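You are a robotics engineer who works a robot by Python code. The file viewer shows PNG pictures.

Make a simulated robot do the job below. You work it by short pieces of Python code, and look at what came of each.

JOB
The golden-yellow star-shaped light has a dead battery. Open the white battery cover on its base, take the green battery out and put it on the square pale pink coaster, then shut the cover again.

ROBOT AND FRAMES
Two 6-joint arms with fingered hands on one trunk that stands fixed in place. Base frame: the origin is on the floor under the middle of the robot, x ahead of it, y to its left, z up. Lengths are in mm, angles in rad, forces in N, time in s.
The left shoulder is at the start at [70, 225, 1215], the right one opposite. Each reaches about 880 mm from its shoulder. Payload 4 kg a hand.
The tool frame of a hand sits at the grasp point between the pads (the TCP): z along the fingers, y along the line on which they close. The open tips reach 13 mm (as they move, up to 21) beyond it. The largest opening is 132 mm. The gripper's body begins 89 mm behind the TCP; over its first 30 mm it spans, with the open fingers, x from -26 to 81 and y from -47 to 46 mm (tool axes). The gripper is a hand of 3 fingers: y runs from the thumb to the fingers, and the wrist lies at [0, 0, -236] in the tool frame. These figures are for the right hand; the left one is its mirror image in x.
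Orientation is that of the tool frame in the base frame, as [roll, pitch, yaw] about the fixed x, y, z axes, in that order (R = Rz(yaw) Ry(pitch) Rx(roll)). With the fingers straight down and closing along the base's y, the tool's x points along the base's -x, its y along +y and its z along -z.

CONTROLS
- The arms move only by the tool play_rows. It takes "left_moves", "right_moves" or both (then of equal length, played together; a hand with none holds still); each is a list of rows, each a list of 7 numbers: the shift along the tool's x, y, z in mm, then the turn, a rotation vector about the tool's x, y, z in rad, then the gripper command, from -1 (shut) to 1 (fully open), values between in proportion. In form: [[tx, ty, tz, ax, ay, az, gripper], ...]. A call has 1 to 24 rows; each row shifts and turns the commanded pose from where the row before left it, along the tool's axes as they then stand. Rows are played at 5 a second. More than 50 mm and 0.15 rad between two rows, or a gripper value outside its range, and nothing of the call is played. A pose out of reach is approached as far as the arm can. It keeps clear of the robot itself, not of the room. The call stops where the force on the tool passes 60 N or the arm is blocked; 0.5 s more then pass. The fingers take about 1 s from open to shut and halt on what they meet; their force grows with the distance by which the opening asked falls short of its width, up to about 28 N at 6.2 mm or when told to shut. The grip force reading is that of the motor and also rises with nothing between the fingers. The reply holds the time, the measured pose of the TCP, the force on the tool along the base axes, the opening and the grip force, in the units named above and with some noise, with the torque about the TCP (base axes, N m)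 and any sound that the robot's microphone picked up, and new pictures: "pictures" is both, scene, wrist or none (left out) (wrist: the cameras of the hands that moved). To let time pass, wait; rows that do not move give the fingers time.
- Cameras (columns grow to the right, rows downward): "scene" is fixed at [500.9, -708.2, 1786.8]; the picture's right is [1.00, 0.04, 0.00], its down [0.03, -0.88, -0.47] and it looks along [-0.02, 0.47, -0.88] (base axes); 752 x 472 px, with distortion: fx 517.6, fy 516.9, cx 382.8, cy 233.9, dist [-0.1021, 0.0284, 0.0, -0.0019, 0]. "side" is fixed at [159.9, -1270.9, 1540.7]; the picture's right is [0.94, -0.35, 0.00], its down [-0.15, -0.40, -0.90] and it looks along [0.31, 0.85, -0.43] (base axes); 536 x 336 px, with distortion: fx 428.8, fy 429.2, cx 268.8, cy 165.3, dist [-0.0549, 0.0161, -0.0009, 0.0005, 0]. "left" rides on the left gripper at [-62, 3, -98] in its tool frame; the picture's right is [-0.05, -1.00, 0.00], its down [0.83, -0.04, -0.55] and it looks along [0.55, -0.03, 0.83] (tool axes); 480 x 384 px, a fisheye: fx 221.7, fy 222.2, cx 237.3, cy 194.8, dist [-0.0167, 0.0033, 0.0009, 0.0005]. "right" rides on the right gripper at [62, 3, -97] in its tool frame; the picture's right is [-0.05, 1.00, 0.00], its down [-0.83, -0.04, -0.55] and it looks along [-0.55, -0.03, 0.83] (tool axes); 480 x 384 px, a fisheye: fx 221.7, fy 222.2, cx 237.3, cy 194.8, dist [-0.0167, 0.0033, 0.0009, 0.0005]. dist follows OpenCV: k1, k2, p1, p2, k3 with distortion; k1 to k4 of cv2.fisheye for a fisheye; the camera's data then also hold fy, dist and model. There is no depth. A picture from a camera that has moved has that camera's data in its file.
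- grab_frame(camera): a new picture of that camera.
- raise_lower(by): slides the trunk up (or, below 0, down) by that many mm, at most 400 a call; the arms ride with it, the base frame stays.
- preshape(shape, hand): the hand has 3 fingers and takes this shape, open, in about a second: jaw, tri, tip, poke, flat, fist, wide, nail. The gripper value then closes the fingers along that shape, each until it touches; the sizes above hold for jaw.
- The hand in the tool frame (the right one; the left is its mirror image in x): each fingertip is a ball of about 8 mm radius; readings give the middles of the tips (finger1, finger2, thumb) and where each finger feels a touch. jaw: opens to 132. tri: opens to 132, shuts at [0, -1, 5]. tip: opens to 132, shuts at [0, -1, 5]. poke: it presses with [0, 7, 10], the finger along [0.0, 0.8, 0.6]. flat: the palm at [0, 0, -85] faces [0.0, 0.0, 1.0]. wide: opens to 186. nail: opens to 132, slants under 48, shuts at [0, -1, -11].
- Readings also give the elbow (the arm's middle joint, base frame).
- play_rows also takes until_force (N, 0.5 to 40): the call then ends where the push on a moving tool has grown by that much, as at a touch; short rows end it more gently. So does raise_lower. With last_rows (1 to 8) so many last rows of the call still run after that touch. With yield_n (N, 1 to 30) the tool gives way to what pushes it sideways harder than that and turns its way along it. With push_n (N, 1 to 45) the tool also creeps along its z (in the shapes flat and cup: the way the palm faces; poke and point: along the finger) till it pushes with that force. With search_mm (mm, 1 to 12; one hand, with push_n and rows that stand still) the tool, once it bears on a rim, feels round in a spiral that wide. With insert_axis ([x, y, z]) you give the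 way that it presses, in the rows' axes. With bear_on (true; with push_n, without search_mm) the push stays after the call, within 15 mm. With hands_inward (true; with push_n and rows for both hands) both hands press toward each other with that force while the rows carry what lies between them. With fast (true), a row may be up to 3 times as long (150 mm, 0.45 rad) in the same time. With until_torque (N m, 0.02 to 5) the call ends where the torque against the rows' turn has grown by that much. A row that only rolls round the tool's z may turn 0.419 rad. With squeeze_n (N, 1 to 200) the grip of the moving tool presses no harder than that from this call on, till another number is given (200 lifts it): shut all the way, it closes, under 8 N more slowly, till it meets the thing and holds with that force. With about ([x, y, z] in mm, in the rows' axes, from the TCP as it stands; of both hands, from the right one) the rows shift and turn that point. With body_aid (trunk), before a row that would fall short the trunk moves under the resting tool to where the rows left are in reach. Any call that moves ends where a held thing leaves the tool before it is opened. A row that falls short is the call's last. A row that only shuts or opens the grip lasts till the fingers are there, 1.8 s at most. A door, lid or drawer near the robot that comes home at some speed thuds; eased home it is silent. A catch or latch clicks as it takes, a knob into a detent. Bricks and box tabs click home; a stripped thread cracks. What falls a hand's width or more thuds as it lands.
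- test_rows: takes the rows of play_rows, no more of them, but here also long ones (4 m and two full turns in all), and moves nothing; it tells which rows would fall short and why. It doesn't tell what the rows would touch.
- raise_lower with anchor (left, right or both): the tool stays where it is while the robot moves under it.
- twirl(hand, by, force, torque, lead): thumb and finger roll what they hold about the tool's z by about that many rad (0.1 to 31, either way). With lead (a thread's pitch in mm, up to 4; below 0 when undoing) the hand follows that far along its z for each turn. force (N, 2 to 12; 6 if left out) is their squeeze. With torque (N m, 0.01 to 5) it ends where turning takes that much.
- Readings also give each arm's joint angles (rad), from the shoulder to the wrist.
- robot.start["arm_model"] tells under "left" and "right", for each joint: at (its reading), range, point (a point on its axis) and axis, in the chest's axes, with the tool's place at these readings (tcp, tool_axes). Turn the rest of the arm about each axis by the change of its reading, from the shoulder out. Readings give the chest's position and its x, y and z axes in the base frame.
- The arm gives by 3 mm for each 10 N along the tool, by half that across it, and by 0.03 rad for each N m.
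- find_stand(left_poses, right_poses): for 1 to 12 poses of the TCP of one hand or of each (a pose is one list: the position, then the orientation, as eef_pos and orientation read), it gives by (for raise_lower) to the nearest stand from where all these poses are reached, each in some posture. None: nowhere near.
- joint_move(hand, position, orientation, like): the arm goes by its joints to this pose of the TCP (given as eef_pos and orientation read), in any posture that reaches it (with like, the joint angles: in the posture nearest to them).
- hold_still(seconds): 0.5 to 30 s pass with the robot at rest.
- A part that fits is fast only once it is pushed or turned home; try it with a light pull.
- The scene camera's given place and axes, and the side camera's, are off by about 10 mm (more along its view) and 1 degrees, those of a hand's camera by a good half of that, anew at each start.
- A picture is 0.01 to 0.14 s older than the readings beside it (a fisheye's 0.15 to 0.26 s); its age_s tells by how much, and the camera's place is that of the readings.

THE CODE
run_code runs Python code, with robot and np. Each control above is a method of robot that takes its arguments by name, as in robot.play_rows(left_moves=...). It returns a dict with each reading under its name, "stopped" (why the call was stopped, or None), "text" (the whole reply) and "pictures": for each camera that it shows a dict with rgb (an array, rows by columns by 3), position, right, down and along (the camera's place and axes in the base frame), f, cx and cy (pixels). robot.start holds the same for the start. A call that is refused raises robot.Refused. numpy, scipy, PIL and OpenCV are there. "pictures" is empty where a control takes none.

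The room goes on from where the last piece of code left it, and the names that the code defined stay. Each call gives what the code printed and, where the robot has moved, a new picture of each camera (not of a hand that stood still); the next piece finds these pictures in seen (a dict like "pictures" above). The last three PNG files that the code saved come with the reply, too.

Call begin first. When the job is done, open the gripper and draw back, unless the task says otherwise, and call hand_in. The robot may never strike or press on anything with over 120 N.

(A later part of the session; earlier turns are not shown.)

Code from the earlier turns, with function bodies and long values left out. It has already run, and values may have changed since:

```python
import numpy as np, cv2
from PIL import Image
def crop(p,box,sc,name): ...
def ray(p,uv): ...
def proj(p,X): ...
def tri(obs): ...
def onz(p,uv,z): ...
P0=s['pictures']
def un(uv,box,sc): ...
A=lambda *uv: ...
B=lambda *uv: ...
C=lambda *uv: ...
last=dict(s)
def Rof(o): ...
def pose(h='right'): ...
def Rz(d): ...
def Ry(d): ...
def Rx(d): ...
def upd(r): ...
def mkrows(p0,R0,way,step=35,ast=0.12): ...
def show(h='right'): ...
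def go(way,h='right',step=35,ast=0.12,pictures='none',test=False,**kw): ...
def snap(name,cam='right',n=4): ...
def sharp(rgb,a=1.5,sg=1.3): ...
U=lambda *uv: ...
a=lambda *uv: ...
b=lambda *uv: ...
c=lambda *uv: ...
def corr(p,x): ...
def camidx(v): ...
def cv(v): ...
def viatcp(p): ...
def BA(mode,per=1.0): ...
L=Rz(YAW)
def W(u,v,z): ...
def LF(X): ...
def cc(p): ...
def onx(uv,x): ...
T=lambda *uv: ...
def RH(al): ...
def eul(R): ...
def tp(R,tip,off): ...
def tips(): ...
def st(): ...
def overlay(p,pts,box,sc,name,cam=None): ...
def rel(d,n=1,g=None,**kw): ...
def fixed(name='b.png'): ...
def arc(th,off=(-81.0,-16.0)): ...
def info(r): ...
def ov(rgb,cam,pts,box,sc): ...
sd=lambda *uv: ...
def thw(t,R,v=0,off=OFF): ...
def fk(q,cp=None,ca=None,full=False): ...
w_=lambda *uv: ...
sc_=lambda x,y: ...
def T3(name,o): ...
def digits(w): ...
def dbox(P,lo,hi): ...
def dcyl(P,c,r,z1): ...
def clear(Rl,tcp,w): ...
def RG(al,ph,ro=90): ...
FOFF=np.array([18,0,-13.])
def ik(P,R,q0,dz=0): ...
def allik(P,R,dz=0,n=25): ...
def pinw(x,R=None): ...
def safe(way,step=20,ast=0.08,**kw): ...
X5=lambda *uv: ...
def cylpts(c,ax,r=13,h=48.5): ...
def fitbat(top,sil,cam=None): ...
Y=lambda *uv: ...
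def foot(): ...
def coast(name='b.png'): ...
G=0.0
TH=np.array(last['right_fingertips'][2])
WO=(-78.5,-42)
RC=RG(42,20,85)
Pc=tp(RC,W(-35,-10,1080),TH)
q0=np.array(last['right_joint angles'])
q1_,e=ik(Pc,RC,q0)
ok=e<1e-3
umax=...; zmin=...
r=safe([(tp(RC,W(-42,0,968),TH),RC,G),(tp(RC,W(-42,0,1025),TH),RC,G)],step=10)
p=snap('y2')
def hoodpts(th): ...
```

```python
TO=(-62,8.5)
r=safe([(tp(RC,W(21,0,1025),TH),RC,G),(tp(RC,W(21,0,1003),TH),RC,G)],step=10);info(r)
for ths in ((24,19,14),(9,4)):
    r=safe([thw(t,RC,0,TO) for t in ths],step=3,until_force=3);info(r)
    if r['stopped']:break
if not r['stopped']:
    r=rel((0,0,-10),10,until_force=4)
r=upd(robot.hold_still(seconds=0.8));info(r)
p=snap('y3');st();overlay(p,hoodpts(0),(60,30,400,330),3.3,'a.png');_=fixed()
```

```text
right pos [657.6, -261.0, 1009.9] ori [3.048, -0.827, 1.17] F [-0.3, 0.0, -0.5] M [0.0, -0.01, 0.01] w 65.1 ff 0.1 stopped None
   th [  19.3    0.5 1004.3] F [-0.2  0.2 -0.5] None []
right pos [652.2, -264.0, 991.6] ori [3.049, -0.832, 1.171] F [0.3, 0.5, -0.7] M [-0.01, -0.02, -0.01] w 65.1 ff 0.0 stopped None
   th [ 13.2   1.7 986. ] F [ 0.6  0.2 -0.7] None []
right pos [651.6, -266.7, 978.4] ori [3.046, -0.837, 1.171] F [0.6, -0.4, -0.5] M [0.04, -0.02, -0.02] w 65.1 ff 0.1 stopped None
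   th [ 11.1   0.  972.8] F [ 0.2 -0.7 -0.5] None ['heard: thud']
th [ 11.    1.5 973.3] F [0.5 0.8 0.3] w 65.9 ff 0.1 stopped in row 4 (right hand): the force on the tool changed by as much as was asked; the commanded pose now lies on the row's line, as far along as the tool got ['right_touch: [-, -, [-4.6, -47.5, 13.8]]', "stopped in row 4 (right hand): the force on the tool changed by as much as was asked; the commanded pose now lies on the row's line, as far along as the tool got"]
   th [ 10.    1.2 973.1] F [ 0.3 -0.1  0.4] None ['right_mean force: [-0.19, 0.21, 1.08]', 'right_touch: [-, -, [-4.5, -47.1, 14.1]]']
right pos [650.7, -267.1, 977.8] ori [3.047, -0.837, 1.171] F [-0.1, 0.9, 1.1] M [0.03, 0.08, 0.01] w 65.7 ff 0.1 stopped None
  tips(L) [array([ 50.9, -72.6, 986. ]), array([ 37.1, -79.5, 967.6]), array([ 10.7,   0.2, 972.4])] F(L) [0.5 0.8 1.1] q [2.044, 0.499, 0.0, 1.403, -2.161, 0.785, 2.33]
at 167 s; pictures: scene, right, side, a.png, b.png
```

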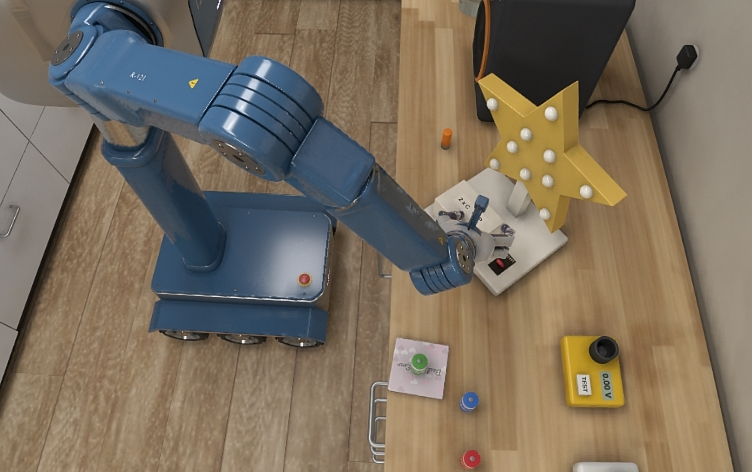

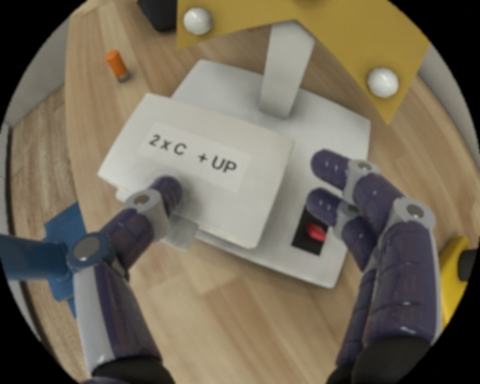

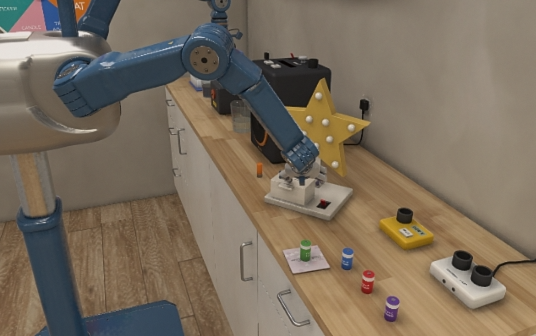

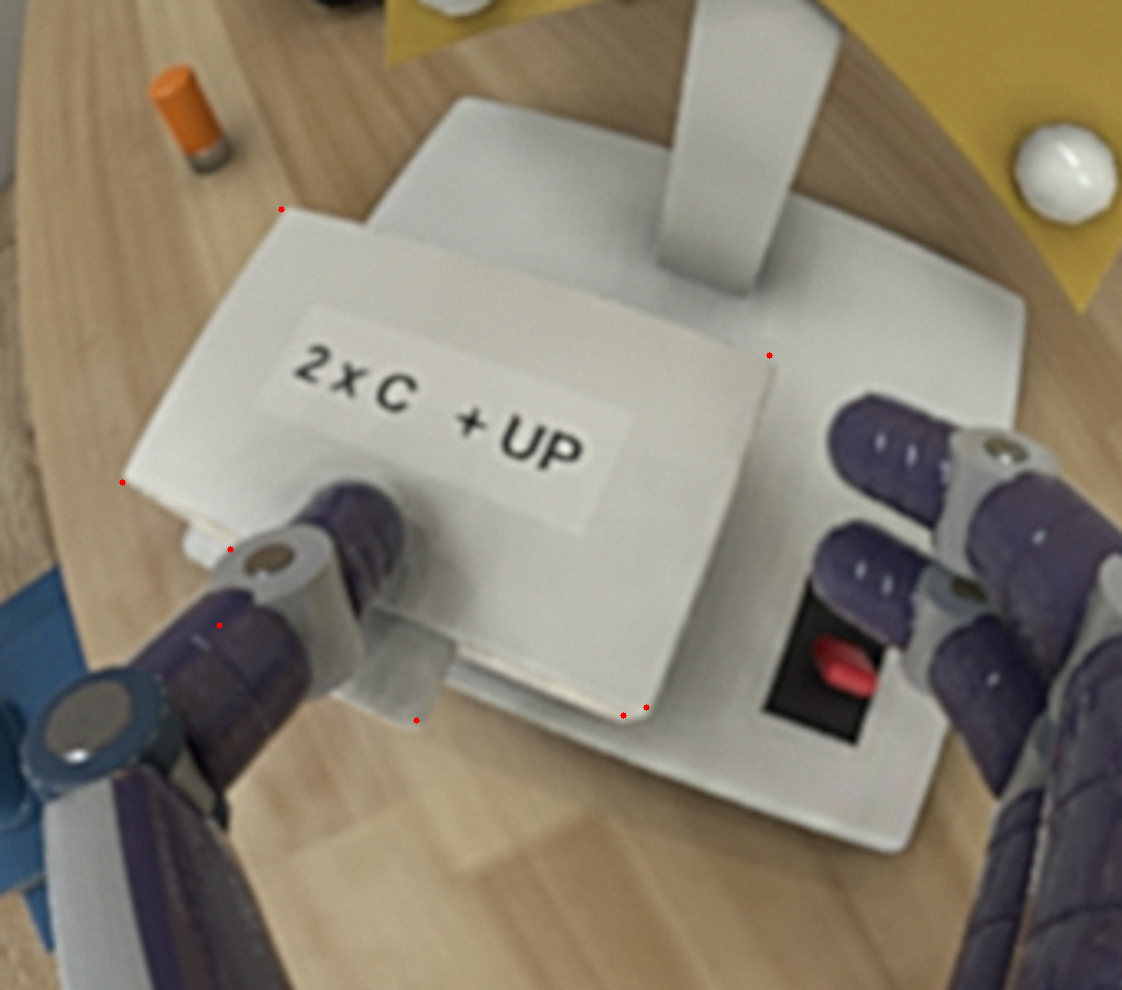

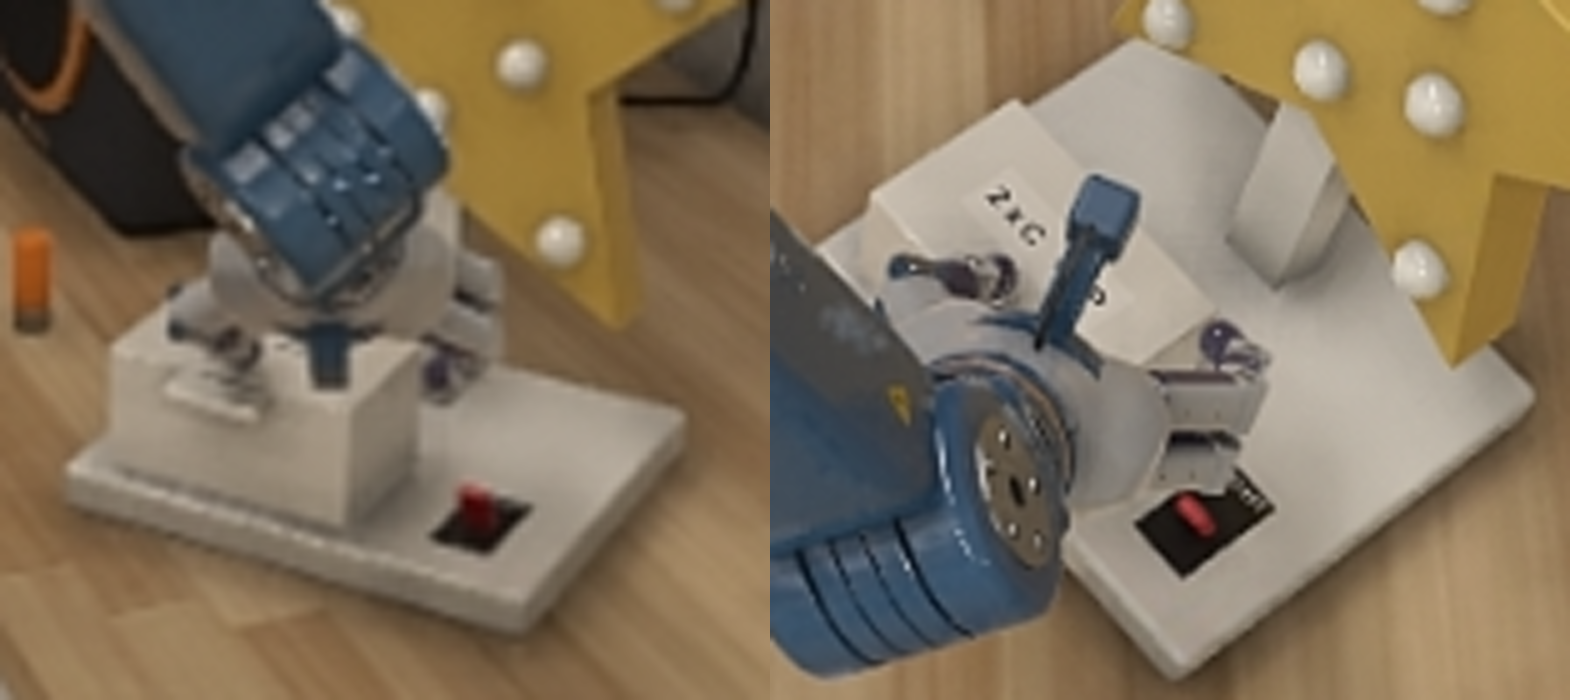

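```python
r=safe([(tp(RC,W(8,0,1010),TH),RC,G),(tp(RC,W(-50,-30,1050),TH),RC,G)],step=12);info(r)
G=1.0
r=rel((0,0,0),3)
p=snap('z1');overlay(p,hoodpts(0),(60,30,400,330),3.3,'c.png')
# back to a fingers-down rest pose off the counter
q0=np.array(last['right_joint angles']);RE=Rz(0)@RG(42,20,85)
PE=np.array([520,-400,1110.]);q1_,e=ik(PE,RG(45,25,85),q0);print(q1_.round(2),e)
r=safe([(PE,RG(45,25,85),G)],step=15);st()
qs,qc=fixed()
def two(a_,b_,box,sc): return np.hstack([cv2.resize(x[box[1]:box[3],box[0]:box[2]],None,fx=sc,fy=sc,interpolation=cv2.INTER_CUBIC) for x in(a_,b_)])
Image.fromarray(two(P0['scene']['rgb'],qc,(380,60,640,472),2.6)).save('a.png')
Image.fromarray(two(P0['side']['rgb'],qs,(245,150,385,290),5.5)).save('b.png')
```

```text
right pos [624.1, -328.9, 1056.6] ori [3.042, -0.839, 1.179] F [-0.3, -0.6, 0.9] M [0.01, 0.04, 0.02] w 65.7 ff 0.1 stopped None
   th [ -49.5  -30.4 1051. ] F [-0.6 -0.3  0.9] None []
th [ -62.3   -0.  1048.6] F [ 0.5 -0.2 -0.1] w 131.0 ff 0.0 None ['right_mean force: [0.22, 0.2, 0.13]']
[ 2.35  0.97  0.    1.23 -2.86  1.41  2.65] 0.3531691039576713
NOT MOVED right hand would fall short: row 2, 3, 4 (row 2: joint 4 at its end (1 is at the shoulder); short by 7.0 mm and 0.0 rad; another posture of the arm reaches the last pose; with body_aid the robot looks for a place from which the rows are in reach)
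right fingertips at the last pose, as now bent (base frame): [[591.0, -415.0, 1120.0], [586.0, -432.0, 1103.0], [451.0, -368.0, 1103.0]]
right pos [624.2, -328.6, 1056.5] ori [3.042, -0.839, 1.179] F [-0.6, -0.5, 0.5] M [0.01, 0.0, 0.02] w 131.0 ff 0.1 stopped None
  tips(L) [array([   4.5, -132.2, 1067.4]), array([  -8.8, -140.2, 1048.9]), array([ -62.3,   -0. , 1048.6])] F(L) [-0.8 -0.   0.5] q [2.313, 0.735, 0.0, 1.475, -2.599, 0.806, 2.59]
at 172 s; pictures: scene, right, side, c.png, a.png, b.png
```

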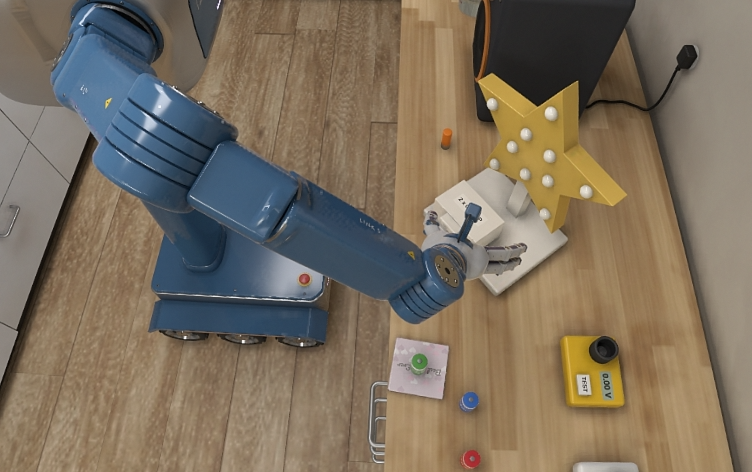

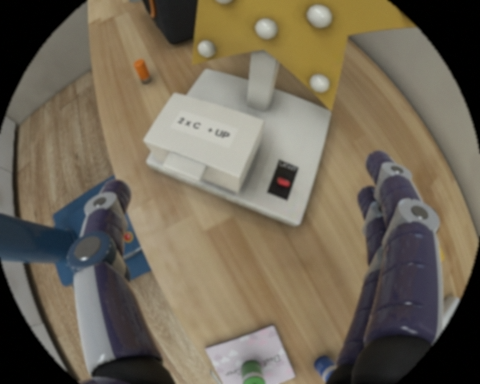

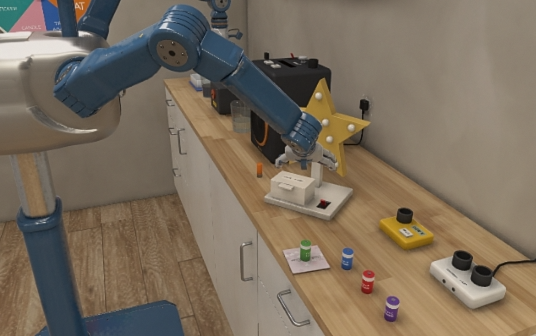

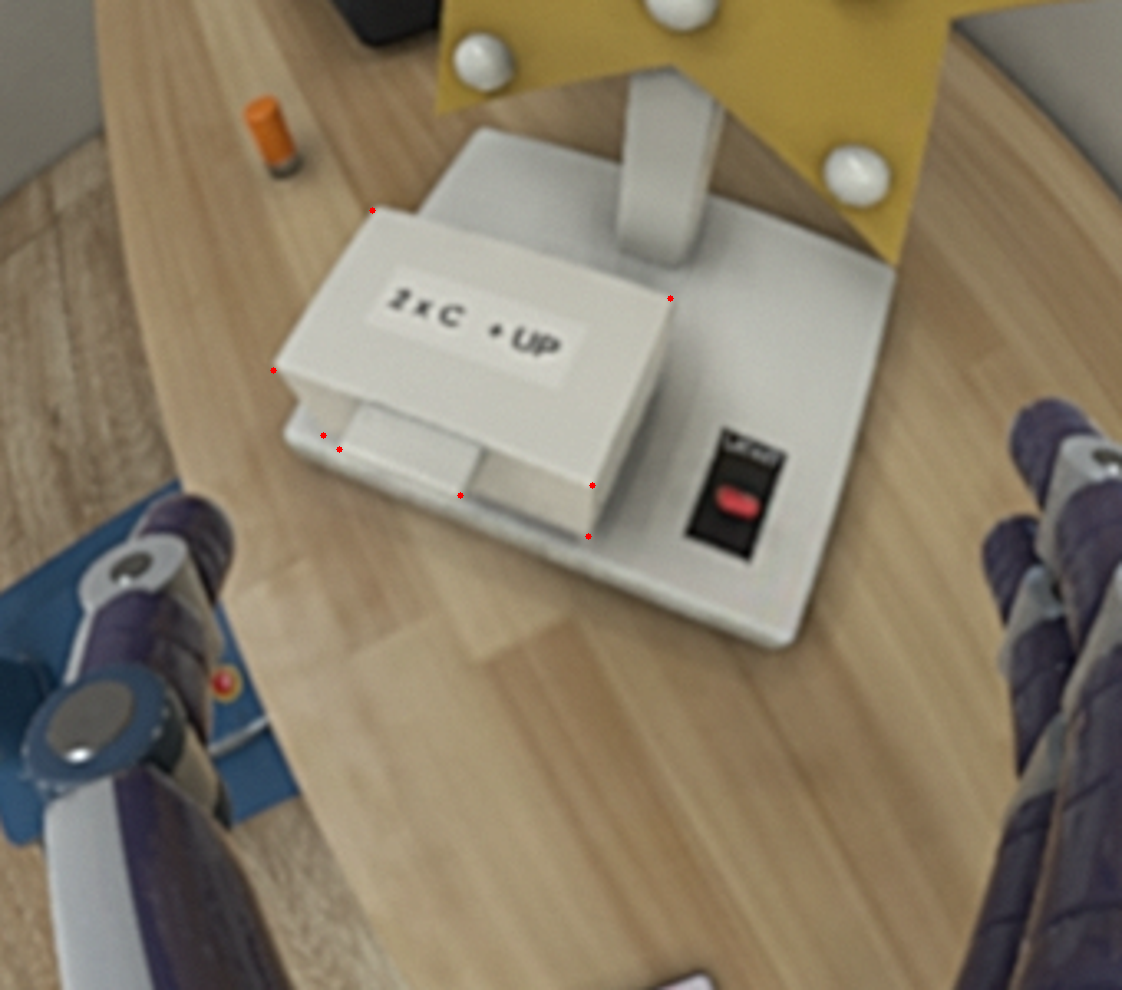

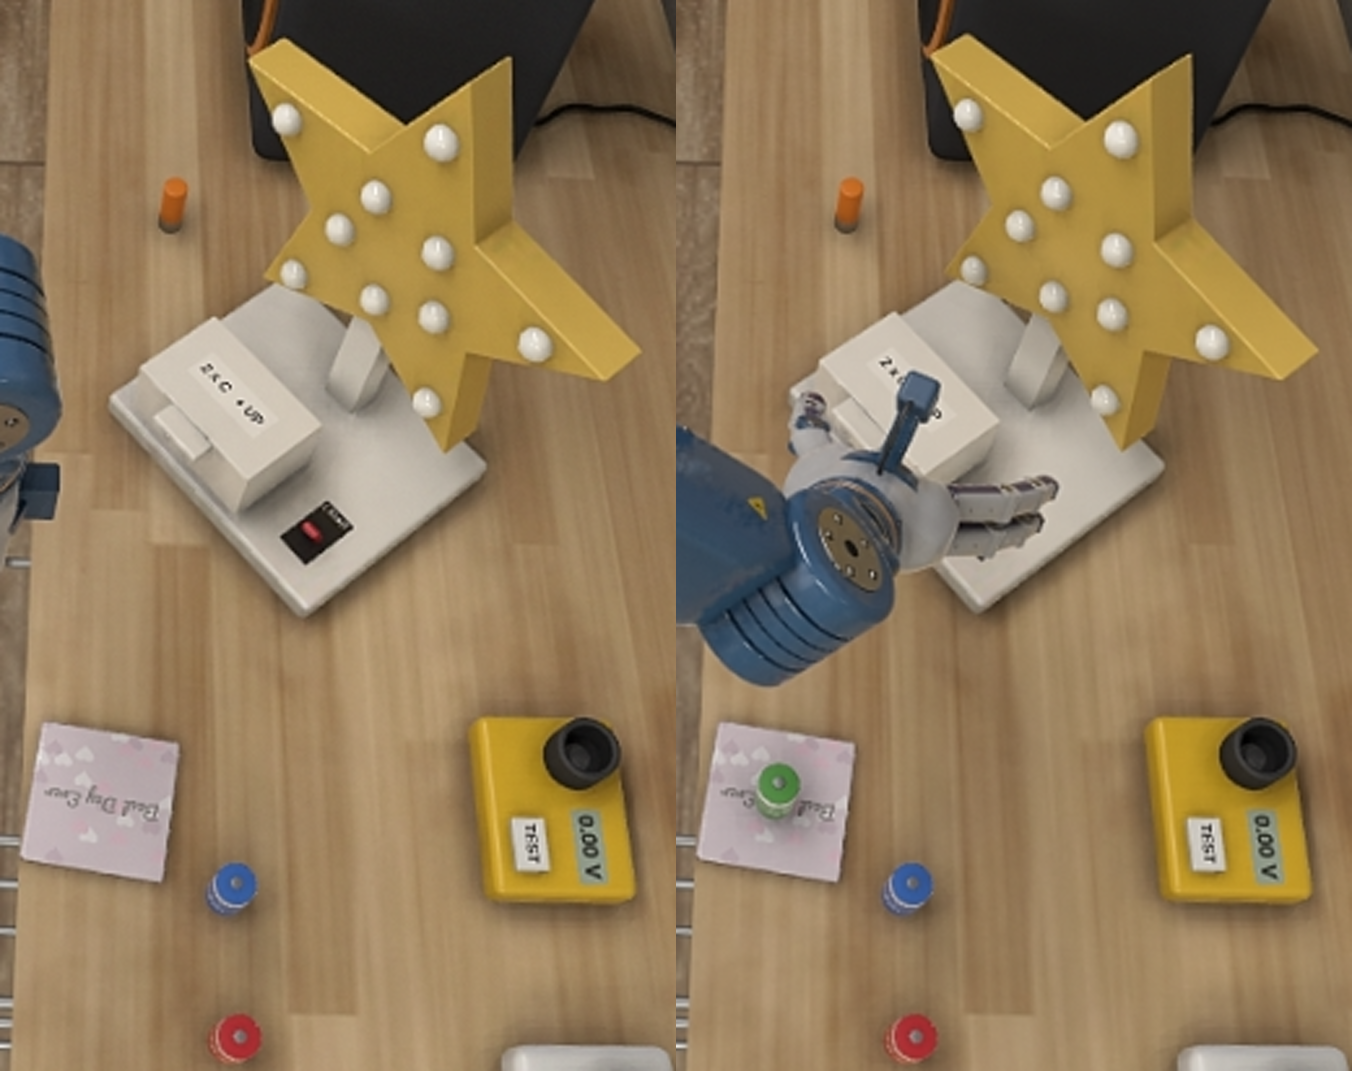

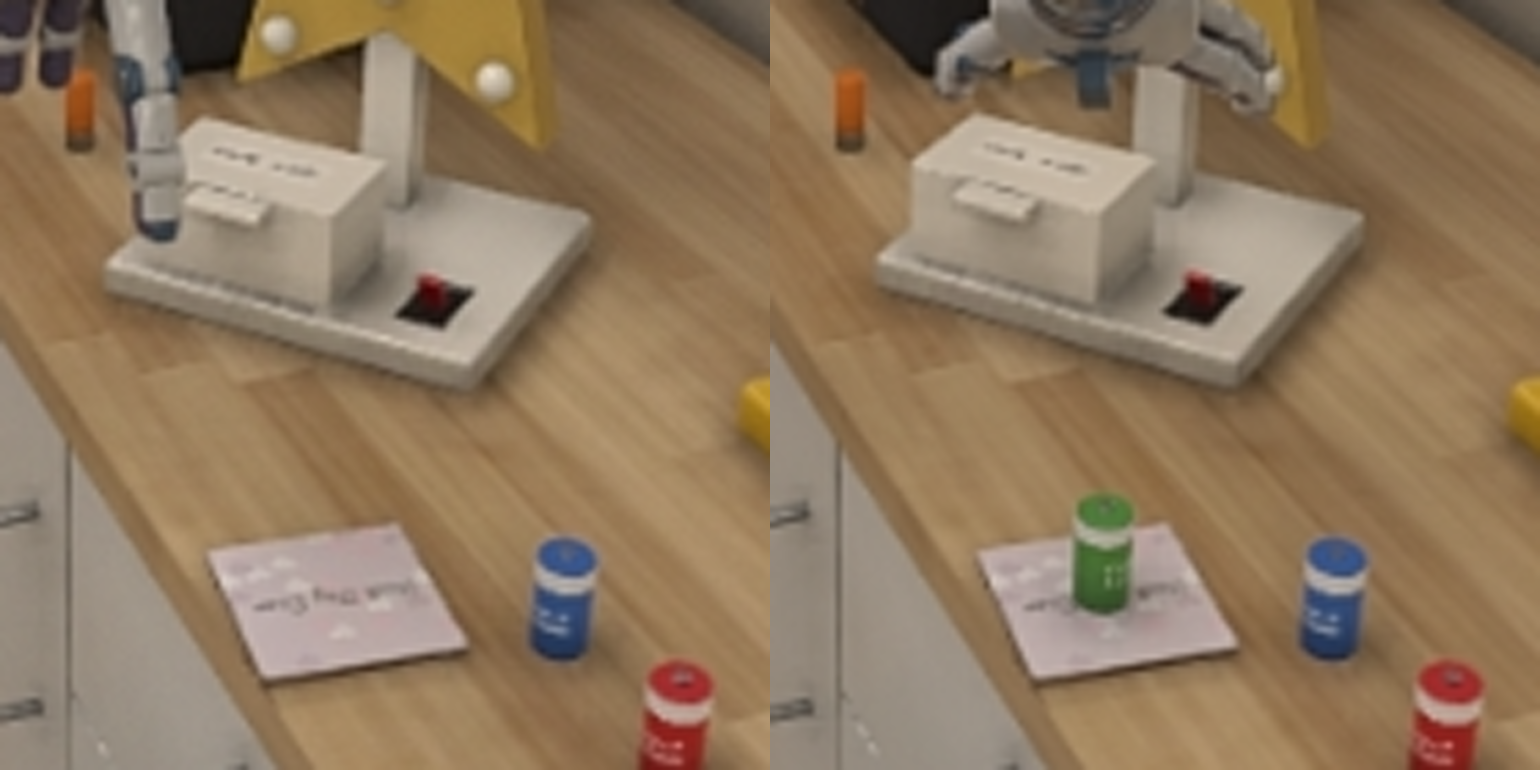

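```python
q0=np.array(last['right_joint angles']);qt=np.array([2.65,0.95,0,1.7,-2.7,0.45,2.6])
best=None
for qt in ([2.65,0.95,0,1.7,-2.7,0.45,2.6],[2.7,0.9,0,1.75,-2.75,0.8,2.6],[2.6,1.15,0,1.7,-2.6,0.6,2.5],[2.7,0.9,0,1.8,-2.6,0.35,2.6]):
    qt=np.array(qt);zs=[];us=[]
    for f in np.linspace(0,1,9):
        P,RR=fk(q0+(qt-q0)*f);P=P+FOFF;tz=[LF(P+RR@np.array(x)) for x in last['right_fingertips']];zs.append(min(x[2] for x in tz));us.append(max(x[0] for x in tz))
    print(qt,P.round(),LF(P),'zmin',min(zs),'umax',max(us),'uend',us[-1])
    if min(zs)>1020 and max(us)<12 and(best is None or us[-1]<best[0]): best=(us[-1],qt,P,RR)
if best:
    r=upd(robot.joint_move(hand='right',position=best[2].tolist(),orientation=eul(best[3]),like=best[1].tolist()));st()
r=upd(robot.hold_still(seconds=2));info(r)
qs,qc=fixed()
Image.fromarray(two(P0['scene']['rgb'],qc,(410,160,580,310),4.5)).save('a.png')
```

```text
[ 2.65  0.95  0.    1.7  -2.7   0.45  2.6 ] [ 642. -356. 1143.] [ -38.6 -101.8 1143.3] zmin 1046.3 umax 2.5 uend -17.6
[ 2.7   0.9   0.    1.75 -2.75  0.8   2.6 ] [ 576. -273. 1175.] [ -35.8    3.9 1174.9] zmin 1046.3 umax 7.7 uend 7.7
[ 2.6   1.15  0.    1.7  -2.6   0.6   2.5 ] [ 610. -355. 1114.] [ -62.5  -80.9 1114.5] zmin 1046.3 umax 2.5 uend -44.4
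[ 2.7   0.9   0.    1.8  -2.6   0.35  2.6 ] [ 640. -326. 1159.] [ -20.6  -77.8 1158.9] zmin 1046.3 umax 2.5 uend -2.8
right pos [610.3, -354.0, 1114.2] ori [2.81, -1.171, 1.145] F [-0.1, 0.4, 0.0] M [-0.03, 0.03, -0.04] w 131.0 ff 0.0 stopped None
  tips(L) [array([ -43.1, -150.2, 1132.9]), array([ -50.6, -155. , 1110.5]), array([ -69. ,   -6.2, 1102.9])] F(L) [0.2 0.4 0. ] q [2.602, 1.169, 0.0, 1.707, -2.597, 0.599, 2.47]
   th [ -69.2   -6.2 1103. ] F [ 0.5 -0.4 -0.2] None ['right_mean force: [-0.07, 0.06, -0.33]']
at 176 s; pictures: scene, right, side, b.png, a.png
```

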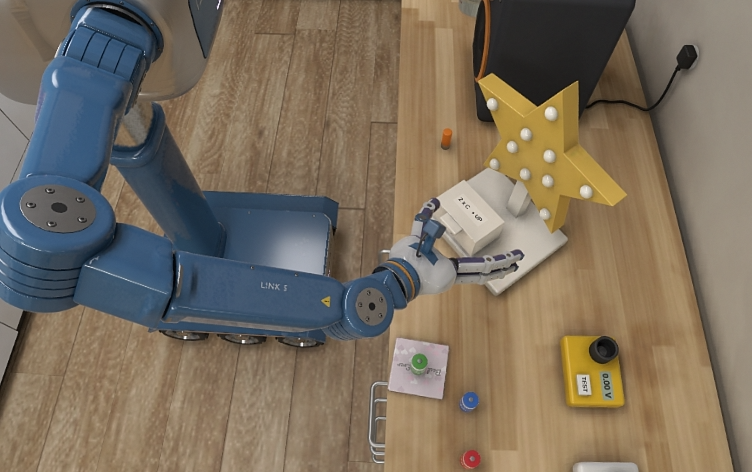

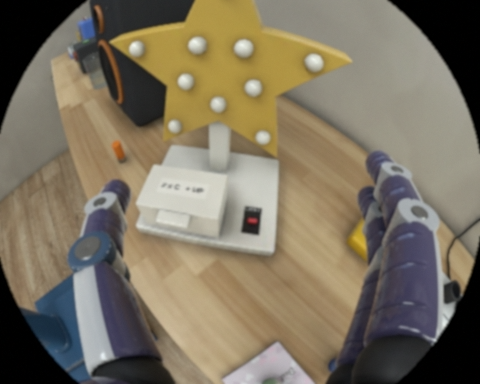

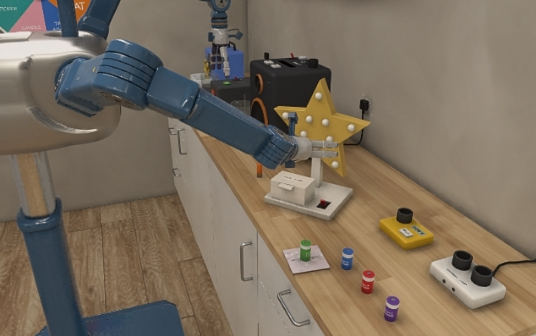

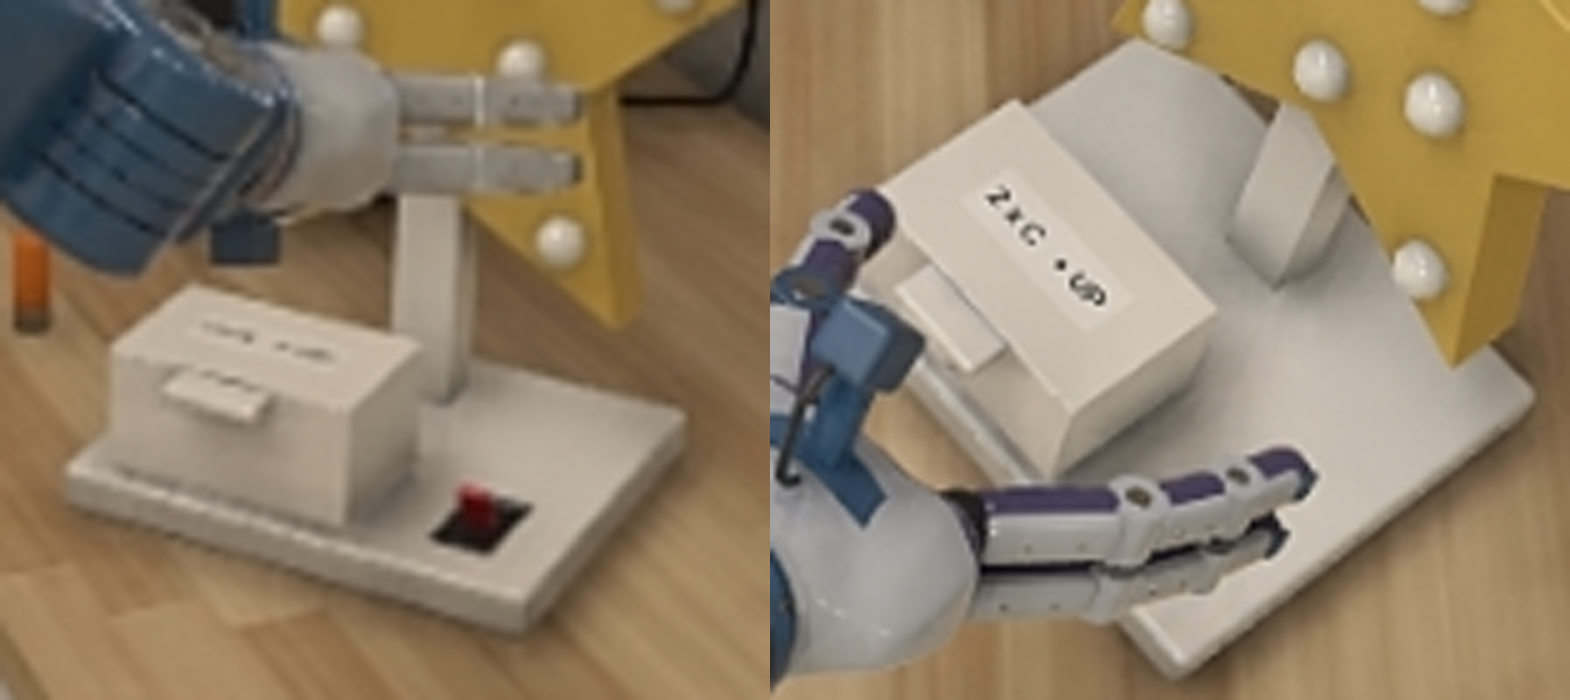

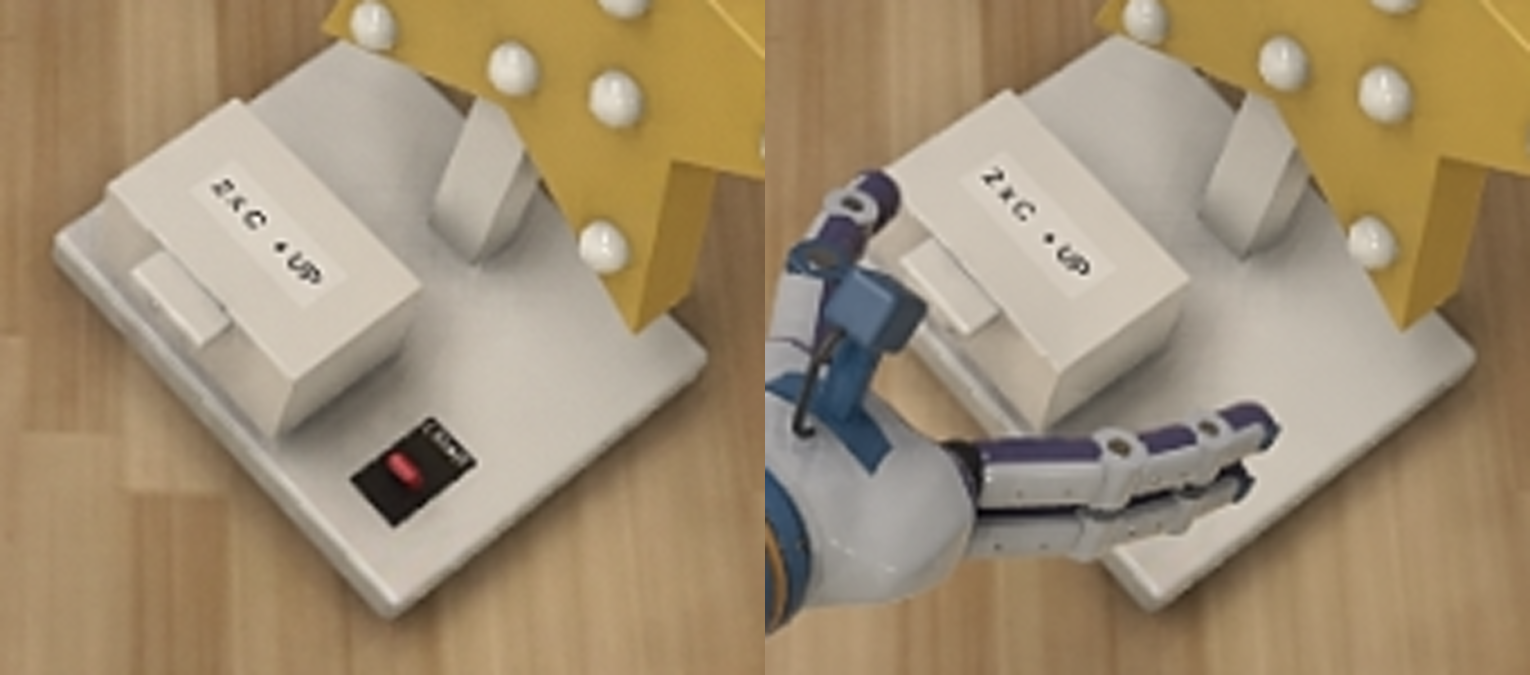

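Request:
hand_in()

```text
Handed in.
```

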